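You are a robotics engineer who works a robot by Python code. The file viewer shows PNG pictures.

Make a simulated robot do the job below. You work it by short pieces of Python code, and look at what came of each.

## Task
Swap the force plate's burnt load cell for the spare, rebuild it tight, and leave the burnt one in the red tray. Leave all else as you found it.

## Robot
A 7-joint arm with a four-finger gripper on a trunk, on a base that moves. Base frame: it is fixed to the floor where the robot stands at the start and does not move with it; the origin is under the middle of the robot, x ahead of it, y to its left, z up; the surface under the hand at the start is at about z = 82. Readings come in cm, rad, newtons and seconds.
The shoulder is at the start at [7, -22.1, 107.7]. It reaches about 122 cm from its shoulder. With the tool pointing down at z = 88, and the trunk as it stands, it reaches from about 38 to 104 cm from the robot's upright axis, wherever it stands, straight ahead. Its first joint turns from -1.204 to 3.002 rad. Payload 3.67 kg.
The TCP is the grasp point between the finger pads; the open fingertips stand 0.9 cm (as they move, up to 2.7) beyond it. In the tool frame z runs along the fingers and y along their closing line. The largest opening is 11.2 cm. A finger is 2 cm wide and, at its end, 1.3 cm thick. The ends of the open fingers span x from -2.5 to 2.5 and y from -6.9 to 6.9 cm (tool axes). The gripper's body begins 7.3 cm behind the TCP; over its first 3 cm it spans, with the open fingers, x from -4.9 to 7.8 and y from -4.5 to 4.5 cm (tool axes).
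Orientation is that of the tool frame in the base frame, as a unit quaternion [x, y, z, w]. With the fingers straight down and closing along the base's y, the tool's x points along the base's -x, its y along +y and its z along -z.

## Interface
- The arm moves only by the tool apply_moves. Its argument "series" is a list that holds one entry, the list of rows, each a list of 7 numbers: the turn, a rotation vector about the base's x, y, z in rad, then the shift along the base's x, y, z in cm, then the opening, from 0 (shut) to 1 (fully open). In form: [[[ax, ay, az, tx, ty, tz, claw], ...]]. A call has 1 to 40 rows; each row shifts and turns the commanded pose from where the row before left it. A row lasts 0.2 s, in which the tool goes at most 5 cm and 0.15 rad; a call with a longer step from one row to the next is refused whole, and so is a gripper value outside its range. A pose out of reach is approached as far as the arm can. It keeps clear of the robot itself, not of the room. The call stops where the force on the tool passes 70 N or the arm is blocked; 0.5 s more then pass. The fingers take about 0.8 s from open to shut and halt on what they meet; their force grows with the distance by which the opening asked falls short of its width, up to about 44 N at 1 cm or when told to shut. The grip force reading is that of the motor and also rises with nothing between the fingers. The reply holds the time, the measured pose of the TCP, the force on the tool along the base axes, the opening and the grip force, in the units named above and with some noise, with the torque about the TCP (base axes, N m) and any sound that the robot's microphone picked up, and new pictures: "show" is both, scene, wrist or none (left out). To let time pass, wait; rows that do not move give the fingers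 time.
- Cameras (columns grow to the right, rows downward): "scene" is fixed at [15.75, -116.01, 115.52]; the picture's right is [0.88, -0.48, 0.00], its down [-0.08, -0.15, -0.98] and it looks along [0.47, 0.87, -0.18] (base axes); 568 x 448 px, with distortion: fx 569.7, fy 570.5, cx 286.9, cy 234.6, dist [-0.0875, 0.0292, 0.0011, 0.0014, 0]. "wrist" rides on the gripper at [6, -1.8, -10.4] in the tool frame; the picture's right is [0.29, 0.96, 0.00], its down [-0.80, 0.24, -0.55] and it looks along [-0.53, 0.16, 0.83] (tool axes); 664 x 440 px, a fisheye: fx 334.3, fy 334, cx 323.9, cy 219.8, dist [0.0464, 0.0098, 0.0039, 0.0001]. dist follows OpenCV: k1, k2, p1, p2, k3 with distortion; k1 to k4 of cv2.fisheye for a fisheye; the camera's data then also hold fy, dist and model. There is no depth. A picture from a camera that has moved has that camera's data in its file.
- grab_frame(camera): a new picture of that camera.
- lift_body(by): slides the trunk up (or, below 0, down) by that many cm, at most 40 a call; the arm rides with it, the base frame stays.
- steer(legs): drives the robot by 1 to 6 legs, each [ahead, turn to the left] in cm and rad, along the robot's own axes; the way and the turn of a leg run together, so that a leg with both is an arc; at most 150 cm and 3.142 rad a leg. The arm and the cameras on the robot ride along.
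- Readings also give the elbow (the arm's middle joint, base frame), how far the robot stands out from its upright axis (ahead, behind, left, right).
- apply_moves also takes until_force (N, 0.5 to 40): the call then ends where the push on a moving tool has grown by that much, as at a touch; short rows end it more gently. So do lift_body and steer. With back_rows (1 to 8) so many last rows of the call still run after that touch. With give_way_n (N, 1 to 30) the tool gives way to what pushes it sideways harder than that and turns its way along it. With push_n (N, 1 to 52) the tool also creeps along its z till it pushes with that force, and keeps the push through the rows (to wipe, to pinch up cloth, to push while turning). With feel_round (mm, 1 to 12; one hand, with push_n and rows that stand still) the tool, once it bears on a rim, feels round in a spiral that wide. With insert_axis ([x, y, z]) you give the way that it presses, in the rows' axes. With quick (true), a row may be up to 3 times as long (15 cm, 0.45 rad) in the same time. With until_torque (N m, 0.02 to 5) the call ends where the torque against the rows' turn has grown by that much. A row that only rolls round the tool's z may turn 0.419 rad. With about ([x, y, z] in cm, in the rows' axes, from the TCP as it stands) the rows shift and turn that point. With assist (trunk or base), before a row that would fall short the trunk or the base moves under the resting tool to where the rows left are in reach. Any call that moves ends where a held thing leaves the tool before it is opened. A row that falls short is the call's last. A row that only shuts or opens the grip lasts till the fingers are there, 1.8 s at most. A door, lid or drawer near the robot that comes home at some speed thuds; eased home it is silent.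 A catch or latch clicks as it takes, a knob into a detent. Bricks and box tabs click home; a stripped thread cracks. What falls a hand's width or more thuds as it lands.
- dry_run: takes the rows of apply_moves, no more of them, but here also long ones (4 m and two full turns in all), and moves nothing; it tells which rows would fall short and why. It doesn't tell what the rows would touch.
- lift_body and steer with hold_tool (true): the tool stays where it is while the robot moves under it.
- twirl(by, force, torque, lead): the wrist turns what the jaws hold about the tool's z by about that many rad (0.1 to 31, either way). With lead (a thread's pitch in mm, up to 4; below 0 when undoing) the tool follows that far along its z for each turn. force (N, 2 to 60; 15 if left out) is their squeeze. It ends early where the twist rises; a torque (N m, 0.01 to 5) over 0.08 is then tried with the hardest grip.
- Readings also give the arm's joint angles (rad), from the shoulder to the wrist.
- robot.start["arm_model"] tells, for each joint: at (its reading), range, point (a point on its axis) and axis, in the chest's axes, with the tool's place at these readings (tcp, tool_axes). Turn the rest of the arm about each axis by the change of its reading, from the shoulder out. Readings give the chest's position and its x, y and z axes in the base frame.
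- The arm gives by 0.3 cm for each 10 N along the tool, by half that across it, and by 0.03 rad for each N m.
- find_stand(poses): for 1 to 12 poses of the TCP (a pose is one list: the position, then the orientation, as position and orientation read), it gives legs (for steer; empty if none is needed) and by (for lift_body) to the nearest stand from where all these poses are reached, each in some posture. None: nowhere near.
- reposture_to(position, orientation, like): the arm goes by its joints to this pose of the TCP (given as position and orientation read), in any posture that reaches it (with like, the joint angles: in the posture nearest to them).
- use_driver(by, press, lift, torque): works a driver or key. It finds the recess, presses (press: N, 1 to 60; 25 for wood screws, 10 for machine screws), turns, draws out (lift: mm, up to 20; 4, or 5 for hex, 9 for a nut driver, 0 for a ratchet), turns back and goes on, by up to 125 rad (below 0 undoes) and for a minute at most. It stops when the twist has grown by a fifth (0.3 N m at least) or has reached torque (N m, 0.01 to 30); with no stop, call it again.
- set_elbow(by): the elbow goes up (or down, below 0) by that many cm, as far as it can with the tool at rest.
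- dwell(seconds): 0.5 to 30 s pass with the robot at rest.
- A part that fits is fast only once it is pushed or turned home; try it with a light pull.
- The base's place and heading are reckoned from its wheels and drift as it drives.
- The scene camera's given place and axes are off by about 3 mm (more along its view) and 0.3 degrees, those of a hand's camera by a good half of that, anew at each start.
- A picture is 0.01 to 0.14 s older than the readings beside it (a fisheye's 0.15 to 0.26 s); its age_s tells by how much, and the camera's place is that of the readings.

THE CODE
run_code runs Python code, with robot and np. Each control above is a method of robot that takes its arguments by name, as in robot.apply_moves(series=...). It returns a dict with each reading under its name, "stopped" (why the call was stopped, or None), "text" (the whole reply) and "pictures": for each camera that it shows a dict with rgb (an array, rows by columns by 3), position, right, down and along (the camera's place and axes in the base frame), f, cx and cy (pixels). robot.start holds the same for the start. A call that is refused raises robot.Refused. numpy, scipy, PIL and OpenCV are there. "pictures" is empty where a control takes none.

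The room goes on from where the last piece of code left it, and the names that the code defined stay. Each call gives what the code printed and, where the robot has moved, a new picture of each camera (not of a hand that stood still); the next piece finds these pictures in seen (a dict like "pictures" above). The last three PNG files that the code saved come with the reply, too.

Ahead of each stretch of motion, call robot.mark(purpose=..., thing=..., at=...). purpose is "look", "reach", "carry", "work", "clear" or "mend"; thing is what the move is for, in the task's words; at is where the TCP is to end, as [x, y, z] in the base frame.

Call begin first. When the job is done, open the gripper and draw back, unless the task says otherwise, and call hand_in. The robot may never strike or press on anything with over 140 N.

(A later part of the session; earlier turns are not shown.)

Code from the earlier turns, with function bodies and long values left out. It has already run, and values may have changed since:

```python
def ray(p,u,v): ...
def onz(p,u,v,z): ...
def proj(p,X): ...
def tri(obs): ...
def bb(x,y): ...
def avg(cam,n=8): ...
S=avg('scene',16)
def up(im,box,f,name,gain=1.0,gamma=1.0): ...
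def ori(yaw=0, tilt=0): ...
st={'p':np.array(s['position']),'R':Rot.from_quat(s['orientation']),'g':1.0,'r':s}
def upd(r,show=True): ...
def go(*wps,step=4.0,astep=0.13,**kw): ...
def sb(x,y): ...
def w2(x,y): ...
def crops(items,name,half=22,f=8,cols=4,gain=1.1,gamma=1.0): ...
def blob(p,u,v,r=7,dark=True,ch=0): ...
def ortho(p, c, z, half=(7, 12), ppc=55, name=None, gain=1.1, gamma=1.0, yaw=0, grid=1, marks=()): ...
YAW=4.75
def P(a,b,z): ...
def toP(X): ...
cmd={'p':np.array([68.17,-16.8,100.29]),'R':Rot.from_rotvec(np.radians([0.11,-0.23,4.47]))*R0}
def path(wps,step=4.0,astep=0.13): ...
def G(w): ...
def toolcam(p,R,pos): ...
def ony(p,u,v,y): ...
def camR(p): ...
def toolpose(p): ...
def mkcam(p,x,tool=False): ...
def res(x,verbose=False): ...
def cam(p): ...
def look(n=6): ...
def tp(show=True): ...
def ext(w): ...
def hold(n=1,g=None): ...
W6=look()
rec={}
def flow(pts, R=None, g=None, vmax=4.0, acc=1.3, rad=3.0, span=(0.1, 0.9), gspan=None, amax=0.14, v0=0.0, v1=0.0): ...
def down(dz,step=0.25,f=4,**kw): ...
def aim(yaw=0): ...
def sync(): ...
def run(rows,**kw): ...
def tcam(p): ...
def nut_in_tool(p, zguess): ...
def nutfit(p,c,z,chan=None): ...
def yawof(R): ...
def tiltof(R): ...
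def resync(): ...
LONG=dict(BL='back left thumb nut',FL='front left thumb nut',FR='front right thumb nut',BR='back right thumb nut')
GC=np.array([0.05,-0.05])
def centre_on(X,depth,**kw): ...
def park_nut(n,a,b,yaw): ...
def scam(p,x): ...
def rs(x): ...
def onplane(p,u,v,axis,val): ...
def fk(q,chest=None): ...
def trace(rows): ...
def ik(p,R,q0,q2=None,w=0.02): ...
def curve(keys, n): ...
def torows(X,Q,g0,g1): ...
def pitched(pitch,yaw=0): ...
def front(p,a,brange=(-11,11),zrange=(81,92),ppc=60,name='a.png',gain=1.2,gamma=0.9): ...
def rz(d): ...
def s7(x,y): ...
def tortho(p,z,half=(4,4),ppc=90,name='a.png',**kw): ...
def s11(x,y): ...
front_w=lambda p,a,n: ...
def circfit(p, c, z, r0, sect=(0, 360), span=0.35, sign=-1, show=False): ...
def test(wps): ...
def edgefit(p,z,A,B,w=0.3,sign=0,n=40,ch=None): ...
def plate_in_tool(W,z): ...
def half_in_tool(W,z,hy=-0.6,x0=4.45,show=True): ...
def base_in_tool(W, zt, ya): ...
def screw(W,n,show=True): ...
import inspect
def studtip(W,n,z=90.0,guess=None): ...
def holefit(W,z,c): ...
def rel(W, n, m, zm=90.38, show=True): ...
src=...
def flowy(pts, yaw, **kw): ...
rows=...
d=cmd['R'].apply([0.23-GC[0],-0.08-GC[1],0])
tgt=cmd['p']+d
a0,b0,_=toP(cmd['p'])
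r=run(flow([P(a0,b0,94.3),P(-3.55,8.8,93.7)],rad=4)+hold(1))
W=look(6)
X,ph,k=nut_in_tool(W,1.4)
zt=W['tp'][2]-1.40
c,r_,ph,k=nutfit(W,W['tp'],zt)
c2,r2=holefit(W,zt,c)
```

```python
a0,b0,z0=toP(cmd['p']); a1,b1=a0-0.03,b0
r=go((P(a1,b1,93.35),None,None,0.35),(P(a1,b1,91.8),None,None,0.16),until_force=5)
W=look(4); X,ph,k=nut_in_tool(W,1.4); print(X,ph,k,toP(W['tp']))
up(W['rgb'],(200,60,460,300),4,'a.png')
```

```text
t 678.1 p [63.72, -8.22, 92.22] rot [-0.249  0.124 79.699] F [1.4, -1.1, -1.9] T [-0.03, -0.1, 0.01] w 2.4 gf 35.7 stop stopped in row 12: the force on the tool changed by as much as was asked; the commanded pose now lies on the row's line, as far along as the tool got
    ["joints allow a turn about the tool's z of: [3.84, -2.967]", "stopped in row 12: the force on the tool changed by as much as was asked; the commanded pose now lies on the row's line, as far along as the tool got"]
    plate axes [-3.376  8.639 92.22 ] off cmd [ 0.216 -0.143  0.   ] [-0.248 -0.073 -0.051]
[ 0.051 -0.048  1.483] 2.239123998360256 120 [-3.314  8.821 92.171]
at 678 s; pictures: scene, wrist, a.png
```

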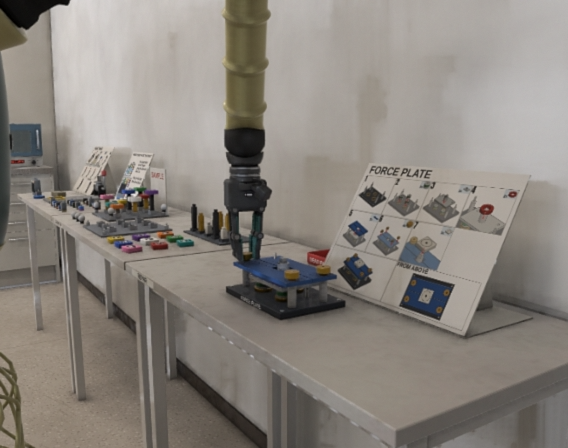

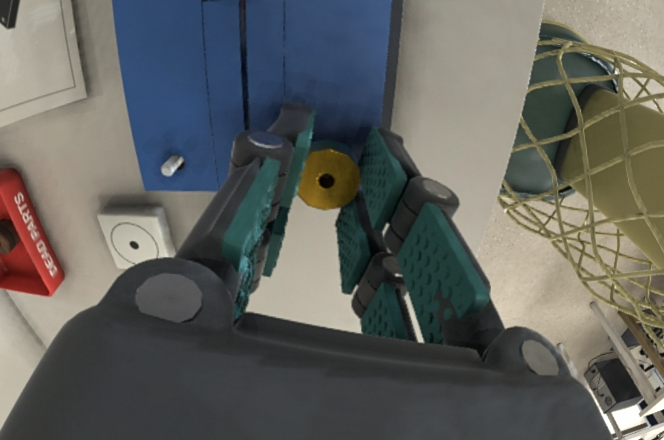

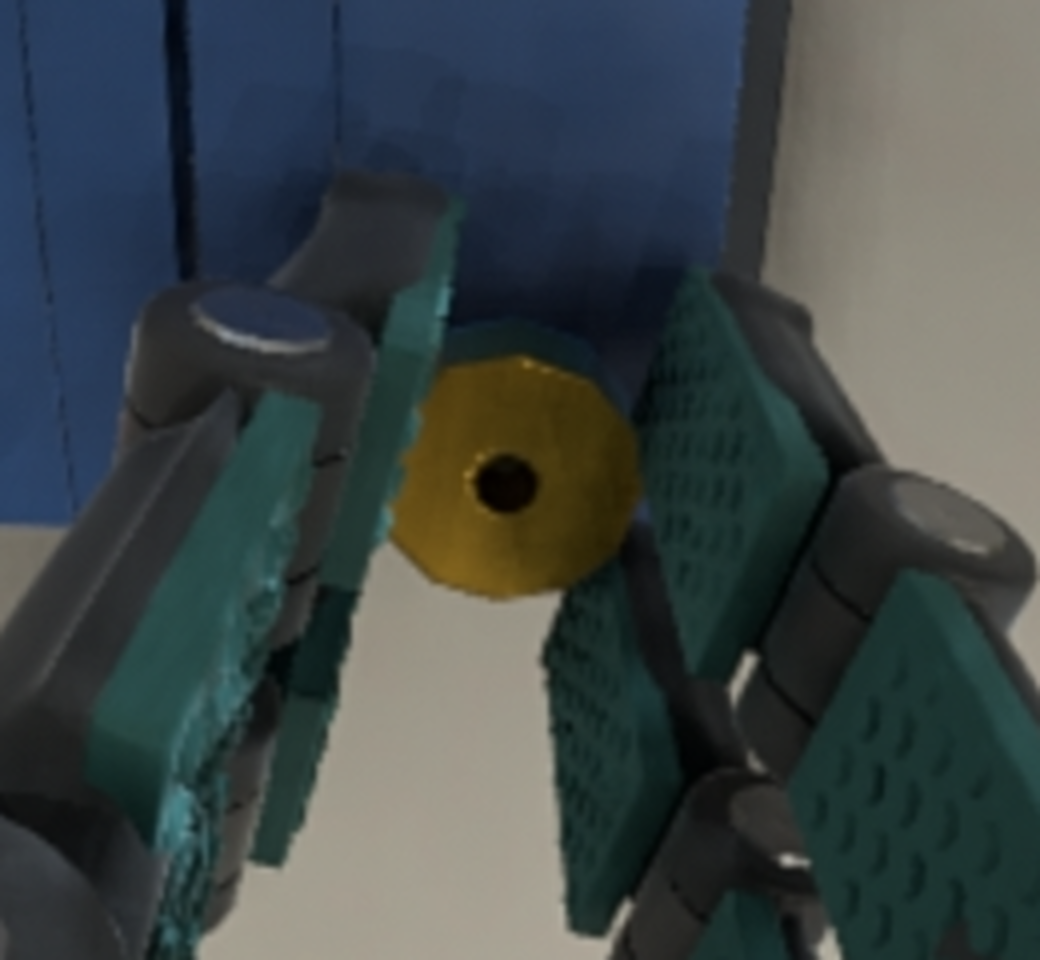

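```python
robot.mark(purpose='work',thing=LONG['FL'],at=[float(x) for x in P(-3.45,8.75,91.85)])
r=robot.twirl(by=25,force=20,torque=0.2,lead=1); upd(r); print([l for l in r['text'].split('\n') if l.startswith('joint ang')])
resync(); st['g']=r['gripper_width']/11.2
W=look(6); X,ph,k=nut_in_tool(W,1.4); print(X,ph,k,toP(W['tp']), 'top',W['tp'][2]-X[2])
up(W['rgb'],(200,60,460,300),4,'a.png')
```

```text
t 747.4 p [63.81, -8.19, 91.54] rot [  0.      0.243 -67.316] F [-0.9, 0.7, 0.5] T [-0.03, 0.01, -0.01] w 3.67 gf 0.0 stop the twist at the wrist rose to the torque asked for
    ['mean force: [-0.16, 0.14, -0.06]', 'fingers rolled: 18.535', 'strokes: 8', 'stopped: the twist at the wrist rose to the torque asked for']
['joint angles: [2.313, -0.058, 0.25, 2.018, -0.445, -0.333, 1.808]']
yaw -72.04934999055298 tilt [-0.146  0.158] [-3.379  8.731 91.549]
[ 0.119 -0.058  1.179] -11.315006692753315 120 [-3.473  8.801 91.558] top 90.37821976022119
at 747 s; pictures: scene, wrist, a.png
```

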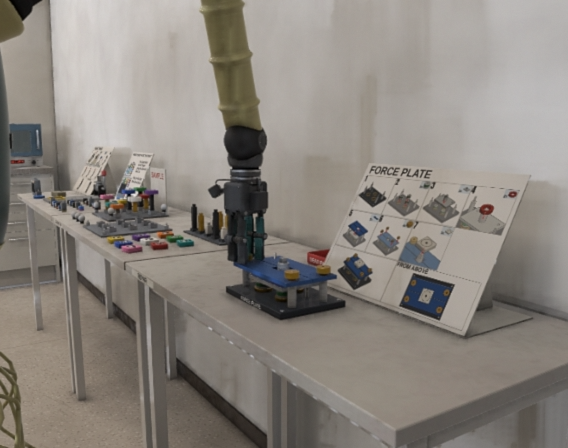

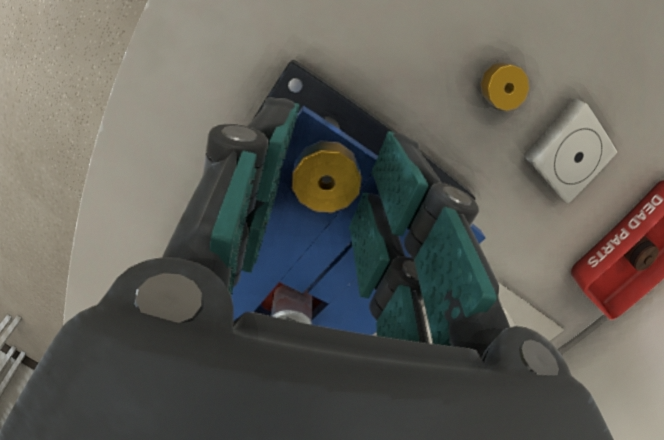

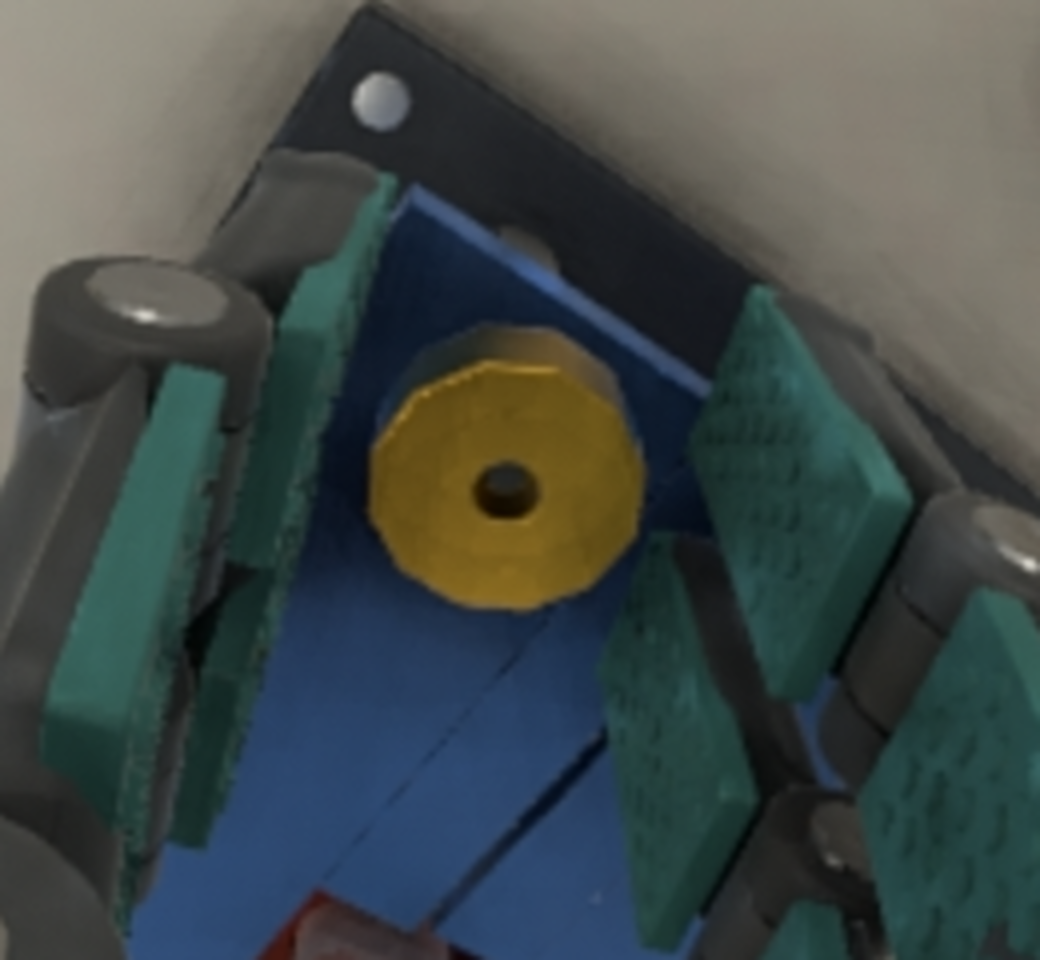

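```python
W85=W
c,r_,ph,k=nutfit(W,P(-3.5,8.8,0),90.38); print('FL',toP(c),r_,ph,k)
c,r_,ph,k=nutfit(rec['FR_done']['W'],P(-3.6,-8.8,0),90.38); print('FR',toP(c),r_,ph,k)
print('BR phase', (11.298-115.6+15)%30-15, ' FR by the same rule',(-5.0-61.6+15)%30-15,' FL',(11.3-72.05+15)%30-15)
S85=avg('scene',8)
up(S85['rgb'],(215,225,355,325),8,'a.png'); up(S['rgb'],(215,225,355,325),8,'b.png')
ortho(W,P(-3.5,8.8,0),88.62,half=(4,4),ppc=90,name='c.png',yaw=YAW)
```

```text
FL [-3.567  8.903 90.38 ] 1.3514115330684378 -0.6280739155256967 120
FR [-3.62  -8.803 90.38 ] 1.3570080635273492 -6.64931679411513 120
BR phase -14.301999999999992  FR by the same rule -6.599999999999994  FL -0.75
at 747 s; pictures: a.png, b.png, c.png
```

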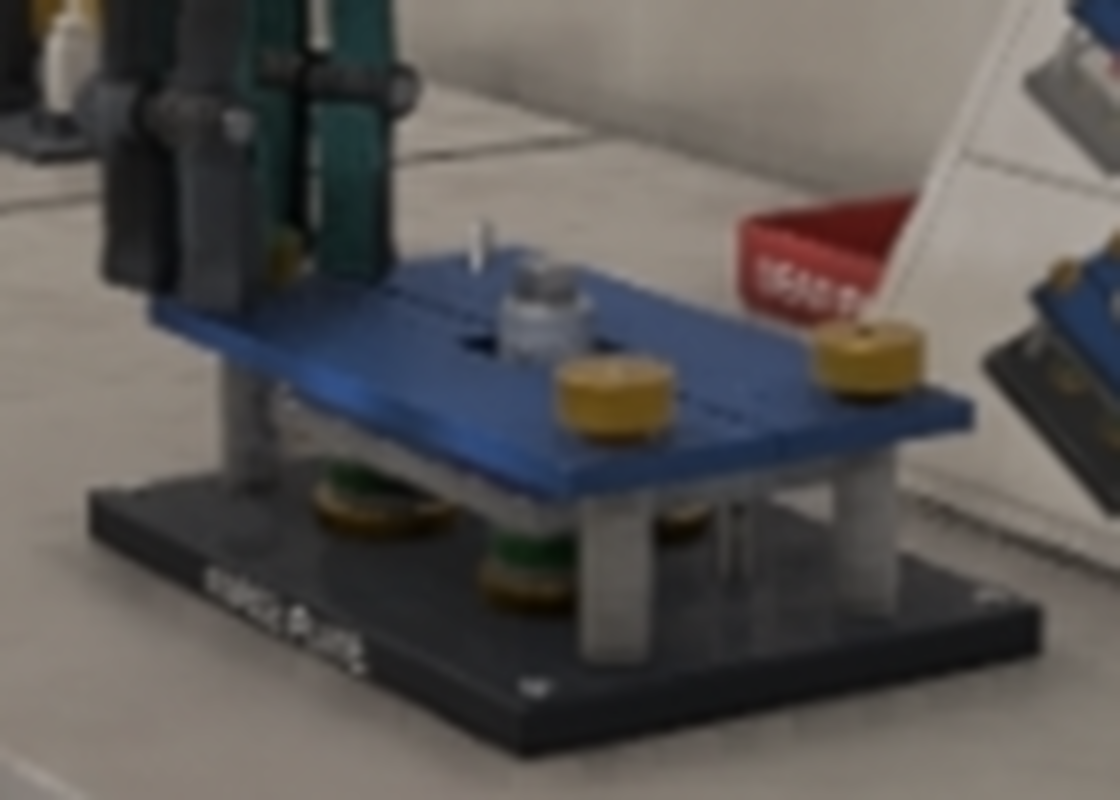

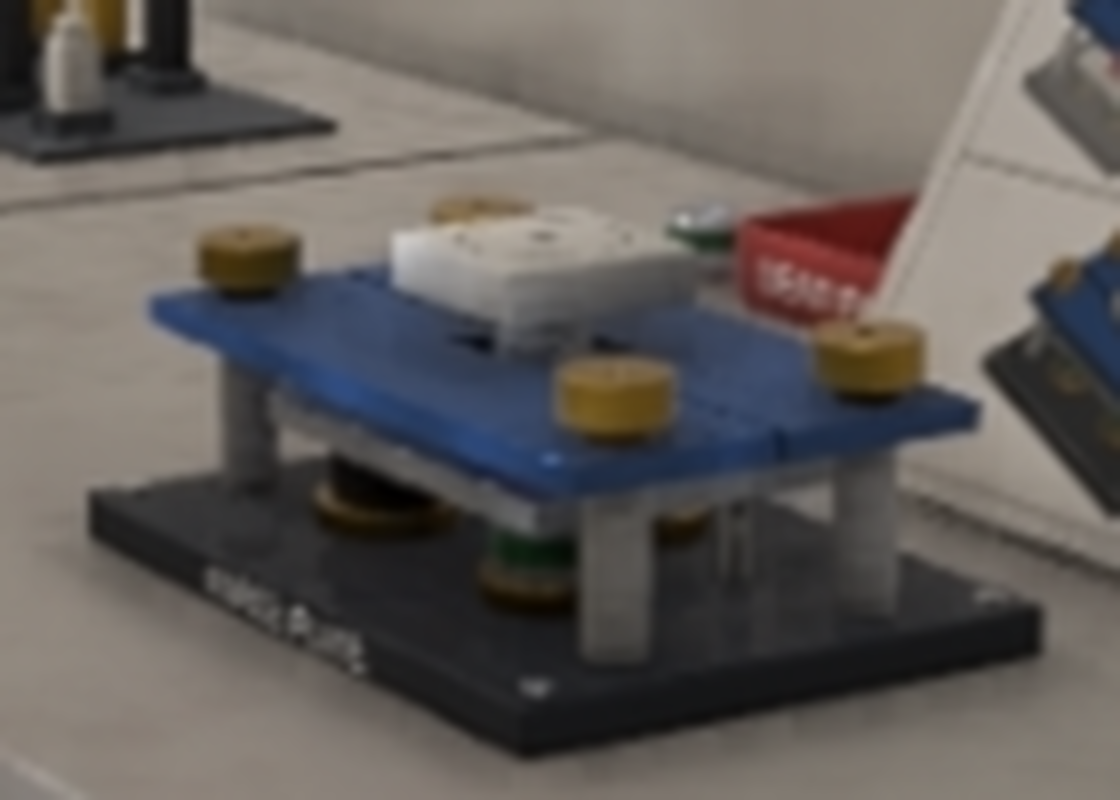

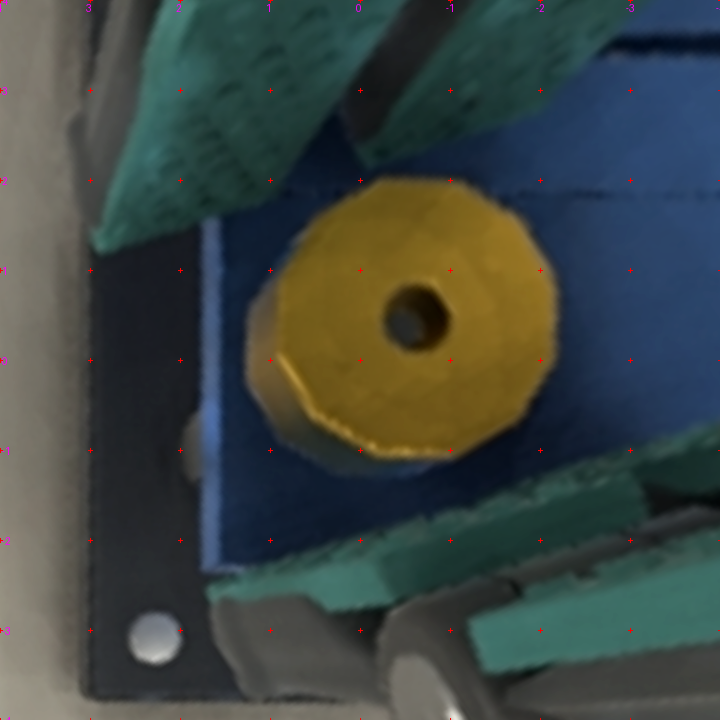

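```python
r=robot.twirl(by=2,force=20,torque=0.2,lead=1); upd(r)
resync(); st['g']=r['gripper_width']/11.2
W=look(6); X,ph,k=nut_in_tool(W,1.2); print(X,ph,k,toP(W['tp']), 'top',W['tp'][2]-X[2])
c,r_,ph,k=nutfit(W,P(-3.5,8.8,0),90.38); print('FL',toP(c),r_,ph,k)
```

```text
t 757.0 p [63.82, -8.2, 91.55] rot [  0.367   0.367 -71.195] F [0.8, -0.2, 0.0] T [0.02, -0.02, 0.0] w 3.54 gf 0.1 stop the twist at the wrist rose to the torque asked for
    ['mean force: [-0.19, 0.21, 0.17]', 'fingers rolled: 0.035', 'strokes: 2', 'stopped: the twist at the wrist rose to the torque asked for']
yaw -75.90164460639068 tilt [-0.062  0.491] [-3.331  8.651 91.545]
[ 0.12  -0.06   1.194] -13.168094470083794 120 [-3.387  8.651 91.539] top 90.34559422372001
FL [-3.486  8.781 90.38 ] 1.3468680637079693 -2.9246098027748104 120
at 757 s; pictures: scene, wrist
```

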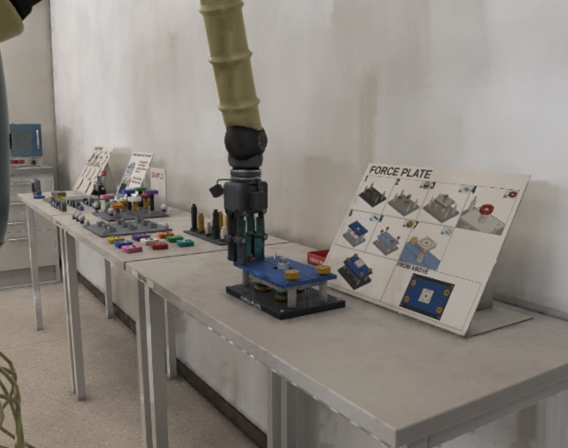

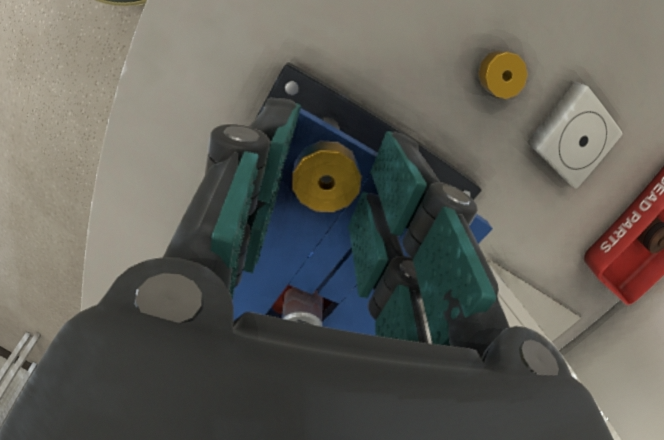

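```python
robot.mark(purpose='reach',thing=LONG['BL'],at=[float(x) for x in P(3.5,17.5,85.2)])
a0,b0,_=toP(cmd['p'])
rows=flowy([P(a0,b0,95.2),P(3.5,17.45,94.6),P(3.5,17.45,87.2)],55,g=G(3.7),rad=2.5,span=(0.1,0.92),amax=0.145)+hold(1,G(3.7))
r=run(rows); print([l for l in r['text'].split('\n') if l.startswith('joint ang')])
W=look(6); W86=W; X,ph,k=nut_in_tool(W,3.35); print(X,ph,k,toP(W['tp']))
tortho(W,X[2],name='a.png',marks=[(X[0],X[1],1.4),(GC[0],GC[1],0.1)])
```

```text
t 761.6 p [69.71, 1.07, 87.32] rot [ 0.     0.    59.746] F [0.4, -0.6, -0.5] T [0.01, -0.02, -0.01] w 3.54 gf 0.0 stop None
    ["joints allow a turn about the tool's z of: [3.491, -3.142]"]
    plate axes [ 3.363 17.401 87.32 ] off cmd [-0.133 -0.06   0.12 ] [-0.01  -0.015 -0.004]
['joint angles: [2.016, 0.147, 0.63, 1.777, -1.131, -0.698, 0.159]']
[ 0.185 -0.223  3.296] 1.5773801561553995 120 [ 3.435 17.36  87.42 ]
at 762 s; pictures: scene, wrist, a.png
```

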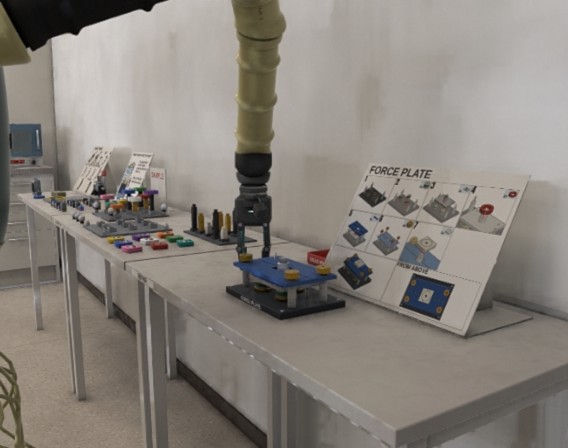

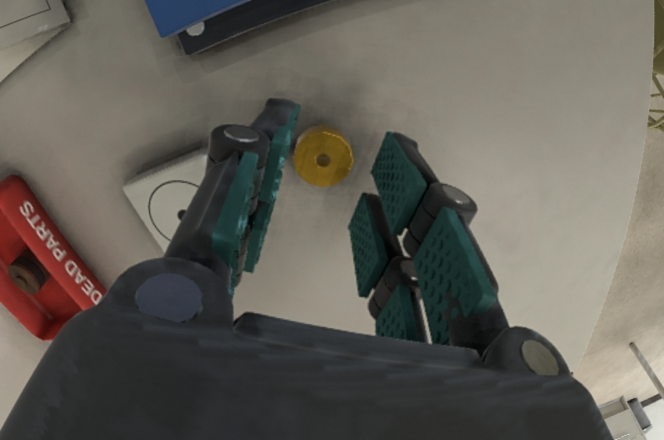

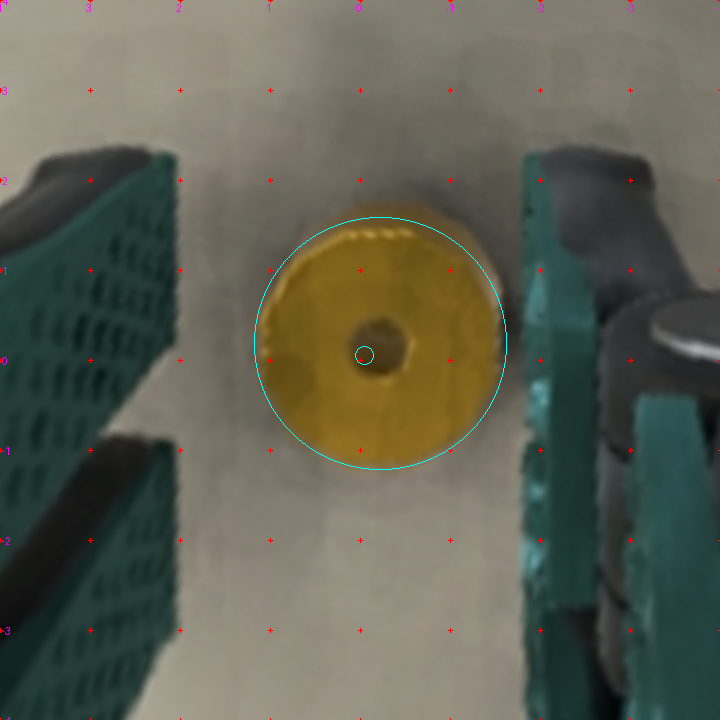

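```python
d=cmd['R'].apply([0.07-GC[0],-0.19-GC[1],0]); tgt=cmd['p']+d; tgt[2]=85.18
r=run(flow([tgt],vmax=1.2)+hold(1,G(1.5)))
W=look(4); X,ph,k=nut_in_tool(W,1.4); print(X,ph,k)
assert 2.25<r['gripper_width']<2.6 and np.hypot(X[0]-GC[0],X[1]-GC[1])<0.25
robot.mark(purpose='carry',thing=LONG['BL'],at=[float(x) for x in P(3.6,8.8,92.1)])
a0,b0,_=toP(cmd['p'])
r=run(flow([P(a0,b0,94.3),P(3.7,8.8,93.7)],rad=4)+hold(1))
W=look(6); W87=W; X,ph,k=nut_in_tool(W,1.4); print(X,ph,k,toP(W['tp']))
o=rel(W,'BL','FL')
ortho(W,P(0,6,0),90.38,half=(8,8),ppc=60,name='a.png',yaw=YAW)
```

```text
t 763.1 p [69.63, 1.03, 85.34] rot [-0.12   0.    59.746] F [-0.3, -0.3, 0.8] T [-0.02, -0.05, 0.0] w 2.42 gf 35.8 stop None
    ["joints allow a turn about the tool's z of: [3.665, -3.142]"]
    plate axes [ 3.279 17.368 85.34 ] off cmd [-0.324 -0.012  0.16 ] [-0.11  -0.072 -0.004]
[ 0.177 -0.06   1.32 ] 1.7978130742575473 120
t 765.1 p [70.75, -7.43, 93.57] rot [-0.12   0.    59.746] F [0.7, -0.7, 0.9] T [-0.01, 0.01, 0.0] w 2.42 gf 35.9 stop None
    ["joints allow a turn about the tool's z of: [4.014, -3.142]"]
    plate axes [ 3.695  8.844 93.57 ] off cmd [-0.009  0.044 -0.13 ] [-0.11  -0.072 -0.004]
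[ 0.106 -0.024  1.446] 3.847793735022453 120 [ 3.693  8.67  93.508]
held [ 3.644  8.546 92.108] [ 3.659  8.563 92.108] 1.347 ref [-3.385  8.584 90.38 ] 1.336 offset [0.164 0.029]
at 765 s; pictures: scene, wrist, a.png
```

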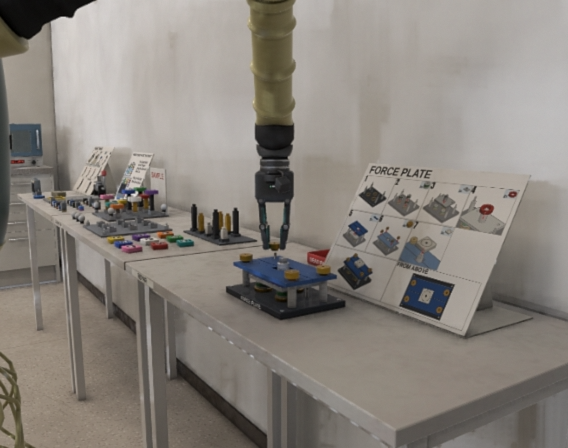

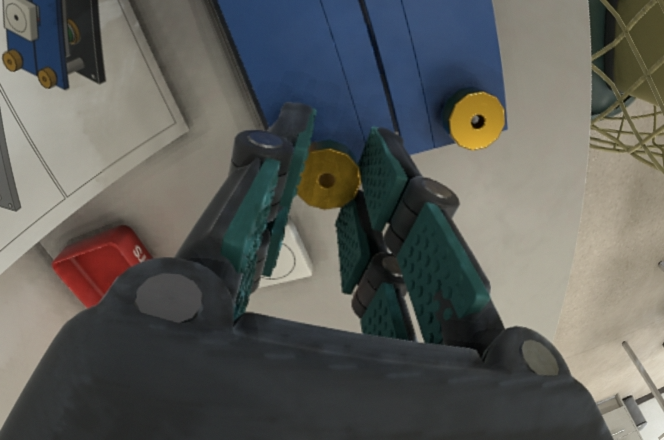

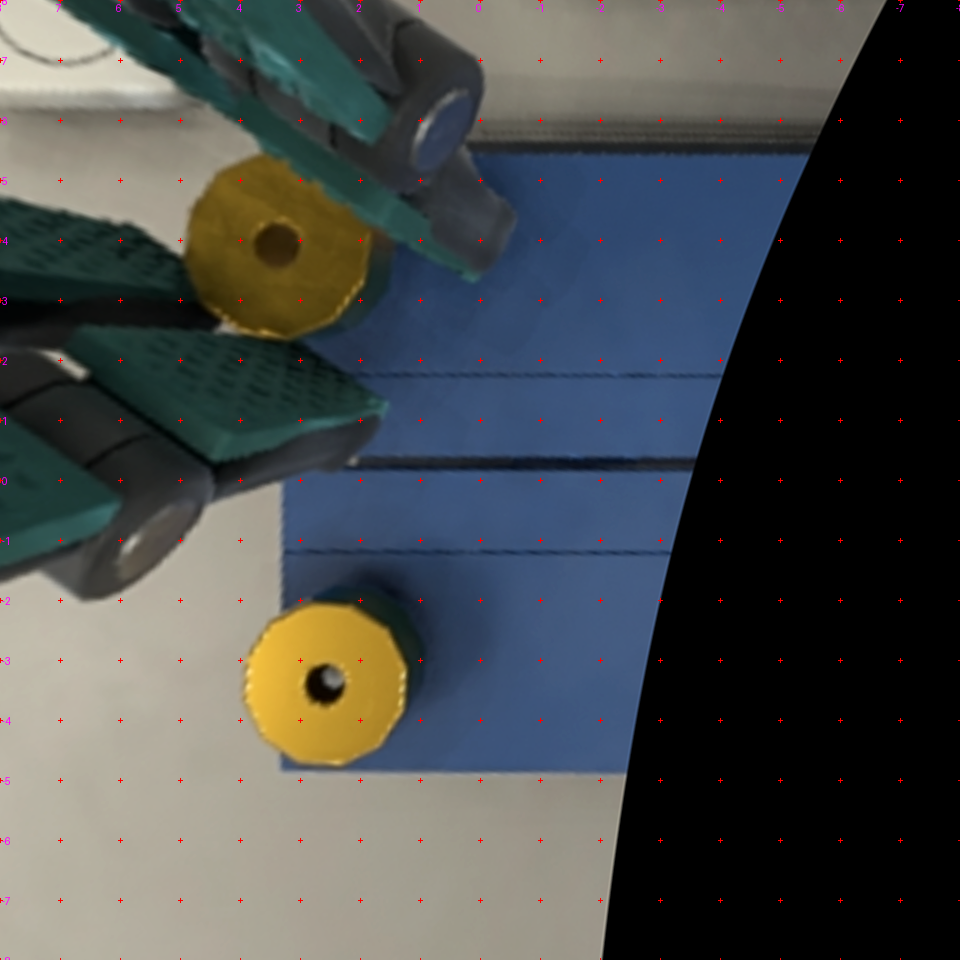

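```python
a0,b0,z0=toP(cmd['p']); a1,b1=a0+0.08,b0
r=go((P(a1,b1,93.35),None,None,0.35),(P(a1,b1,91.8),None,None,0.16),until_force=5)
W=look(4); X,ph,k=nut_in_tool(W,1.4); print(X,ph,k,toP(W['tp'])); o=rel(W,'BL','FL')
up(W['rgb'],(230,20,530,240),4,'b.png')
```

```text
t 767.7 p [70.66, -7.45, 92.41] rot [-0.12  -0.12  59.746] F [2.3, -1.9, -0.5] T [-0.05, -0.09, -0.02] w 2.42 gf 35.5 stop stopped in row 10: the force on the tool changed by as much as was asked; the commanded pose now lies on the row's line, as far along as the tool got
    ["joints allow a turn about the tool's z of: [4.014, -3.142]", "stopped in row 10: the force on the tool changed by as much as was asked; the commanded pose now lies on the row's line, as far along as the tool got"]
    plate axes [ 3.604  8.832 92.41 ] off cmd [-0.178  0.017  0.   ] [-0.053 -0.172 -0.004]
[ 0.103 -0.019  1.456] 3.696404122255476 120 [ 3.723  8.753 92.363]
held [ 3.674  8.631 90.963] [ 3.692  8.648 90.963] 1.346 ref [-3.406  8.657 90.38 ] 1.338 offset [0.111 0.017]
at 768 s; pictures: scene, wrist, b.png
```

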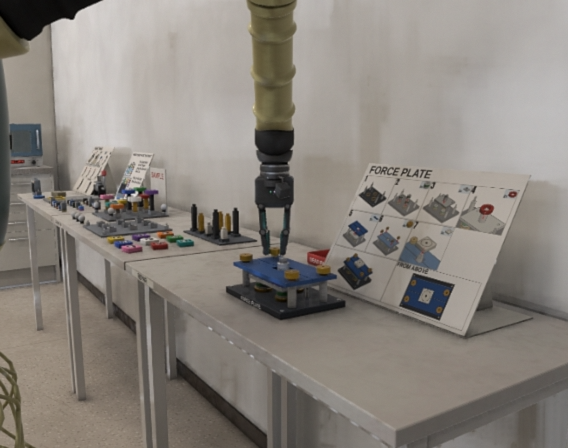

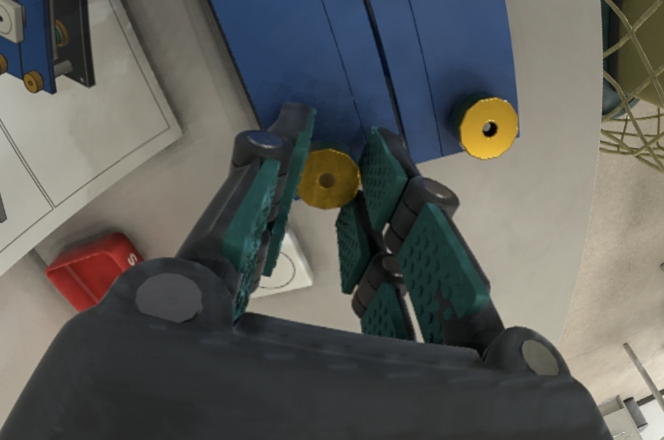

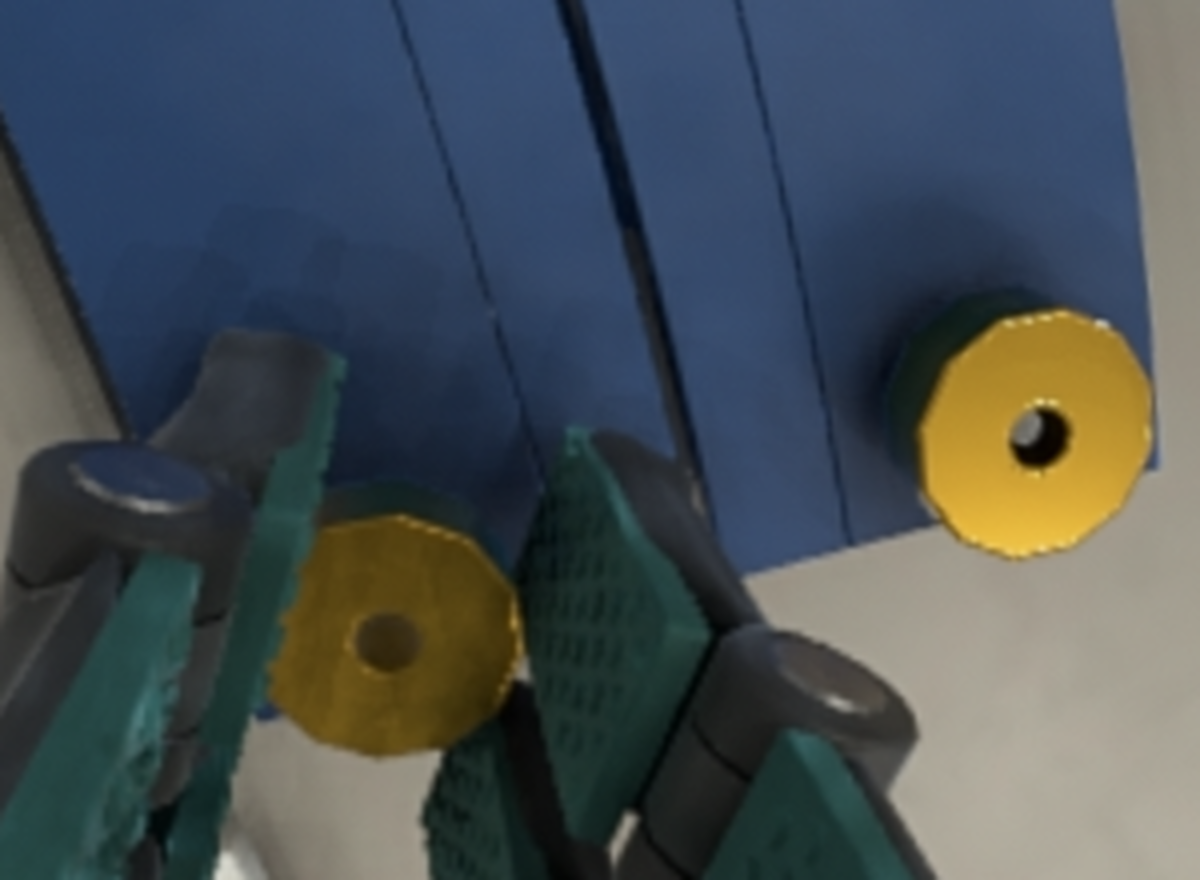

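```python
robot.mark(purpose='work',thing=LONG['BL'],at=[float(x) for x in P(3.7,8.8,91.85)])
g=float(st['g'])
r=run([[0,0,0,0.035,-0.03,-0.08,g]]+[[0,0,0,0,0,-0.08,g]]*6,until_force=5)
W=look(4); X,ph,k=nut_in_tool(W,1.4); print(X,ph,k,toP(W['tp'])); o=rel(W,'BL','FL')
```

```text
t 769.3 p [70.82, -7.53, 92.29] rot [-0.36   0.    59.589] F [3.8, -6.3, -0.1] T [0.02, -0.05, -0.07] w 2.42 gf 35.4 stop stopped in row 6: the force on the tool changed by as much as was asked; the commanded pose now lies on the row's line, as far along as the tool got
    ["joints allow a turn about the tool's z of: [4.014, -3.142]", "stopped in row 6: the force on the tool changed by as much as was asked; the commanded pose now lies on the row's line, as far along as the tool got"]
    plate axes [ 3.757  8.739 92.29 ] off cmd [-0.053 -0.033  0.   ] [-0.308 -0.186 -0.161]
[ 0.114 -0.029  1.451] 2.2604363520740804 120 [ 3.907  8.781 92.205]
held [ 3.86   8.64  90.805] [ 3.876  8.66  90.805] 1.345 ref [-3.312  8.759 90.38 ] 1.345 offset [0.02  0.109]
at 769 s; pictures: scene, wrist
```

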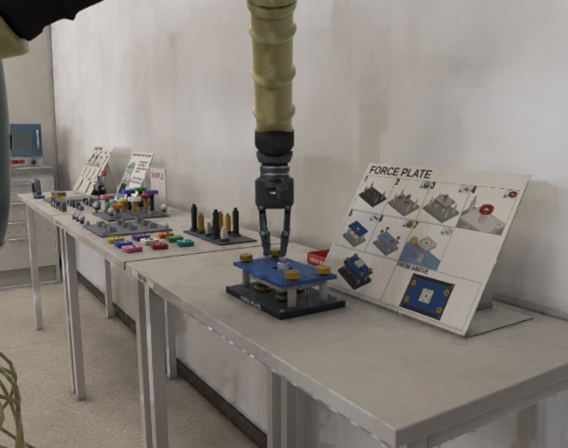

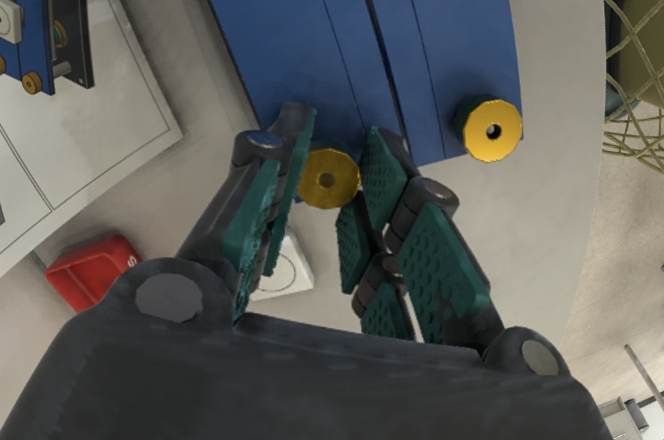

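```python
r=run([[0,0,0,0.05,-0.085,0,g]]+hold(2))
F=np.array(r['contact_force'])
if np.hypot(F[0],F[1])<4.5:
    r=robot.twirl(by=25,force=20,torque=0.2,lead=1); upd(r); print([l for l in r['text'].split('\n') if l.startswith('joint ang')])
    resync(); st['g']=r['gripper_width']/11.2
    W=look(6); W88=W; X,ph,k=nut_in_tool(W,1.4); print(X,ph,k,toP(W['tp']), 'top',W['tp'][2]-X[2])
    up(W['rgb'],(200,60,460,300),4,'a.png')
```

```text
t 769.9 p [70.82, -7.53, 92.29] rot [-0.36   0.    59.589] F [2.8, -1.7, -1.8] T [-0.02, -0.05, -0.05] w 2.42 gf 35.3 stop None
    ['mean force: [2.63, -2.34, -1.37]', "joints allow a turn about the tool's z of: [4.014, -3.142]"]
    plate axes [ 3.757  8.739 92.29 ] off cmd [-0.103  0.052  0.   ] [-0.308 -0.186 -0.161]
t 837.1 p [70.82, -7.62, 91.73] rot [  0.639   0.639 -91.619] F [-1.0, 0.8, -0.4] T [0.01, -0.03, 0.02] w 3.56 gf 0.1 stop the twist at the wrist rose to the torque asked for
    ['mean force: [-0.25, -0.12, 0.39]', 'fingers rolled: 18.727', 'strokes: 8', 'stopped: the twist at the wrist rose to the torque asked for']
['joint angles: [2.255, -0.047, 0.243, 1.841, -0.344, -0.443, 2.103]']
yaw -96.39798133629537 tilt [0.057 0.794] [ 3.75   8.671 91.669]
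[ 0.086 -0.053  1.335] -10.891211989076055 120 [ 3.752  8.693 91.608] top 90.27305919769285
at 837 s; pictures: scene, wrist, a.png
```

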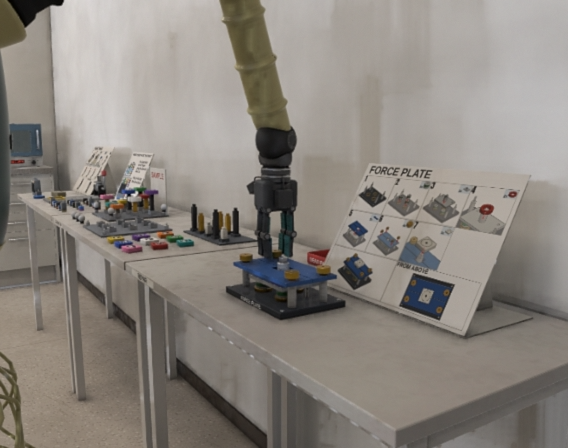

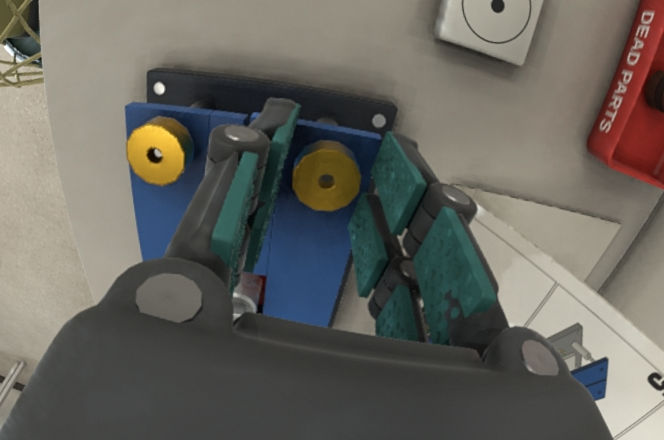

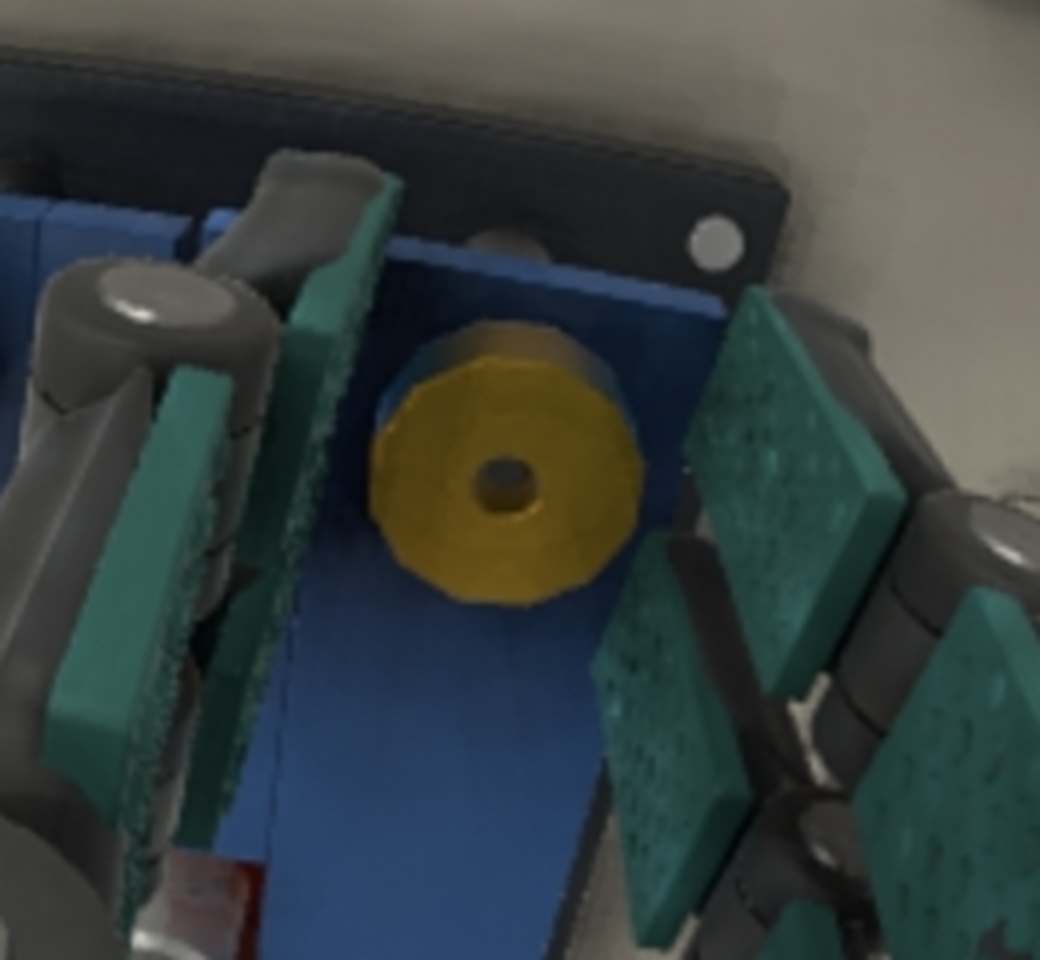

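```python
c,r_,ph,k=nutfit(W88,P(3.7,8.7,0),90.35); c2,r2,ph,k=nutfit(W88,P(-3.5,8.7,0),90.35); print('BL',toP(c),r_,'FL',toP(c2),r2)
robot.mark(purpose='reach',thing='white pad of the force plate',at=[float(x) for x in P(11.55,18.05,84.9)])
a0,b0,_=toP(cmd['p'])
rows=flowy([P(a0,b0,95.2),P(11.55,18.05,94.4),P(11.55,18.05,87.0)],0,g=G(6.8),rad=2.5,span=(0.12,0.88),gspan=(0.25,0.75),amax=0.145)+hold(1,G(6.8))
r=run(rows); print([l for l in r['text'].split('\n') if l.startswith('joint ang')])
W=look(6); W89=W; print(toP(W['tp']),yawof(W['tR']))
tortho(W,W['tp'][2]-83.55,half=(4.5,4.5),name='a.png',marks=[(GC[0],GC[1],0.1)])
Wf=rec['FR_done']['W']
ortho(Wf,P(0,0,0),90.9,half=(2,2),ppc=180,name='b.png',yaw=YAW,grid=0.5)
up(W6['rgb'],(0,0,664,440),2,'c.png')
```

```text
BL [ 3.702  8.846 90.35 ] 1.3412483630792411 FL [-3.388  8.893 90.35 ] 1.3125064607484755
t 840.7 p [77.84, 2.54, 87.04] rot [0.    0.229 4.7  ] F [0.5, -0.2, 0.5] T [0.0, 0.05, -0.04] w 6.81 gf 0.1 stop None
    ["joints allow a turn about the tool's z of: [2.793, -4.014]"]
    plate axes [11.586 18.193 87.04 ] off cmd [0.024 0.146 0.04 ] [-0.026  0.226 -0.05 ]
['joint angles: [1.986, 0.056, 0.571, 1.545, -0.878, -0.73, 0.859]']
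[11.534 18.065 87.143] -0.113431491296069
at 841 s; pictures: scene, wrist, a.png, b.png, c.png
```

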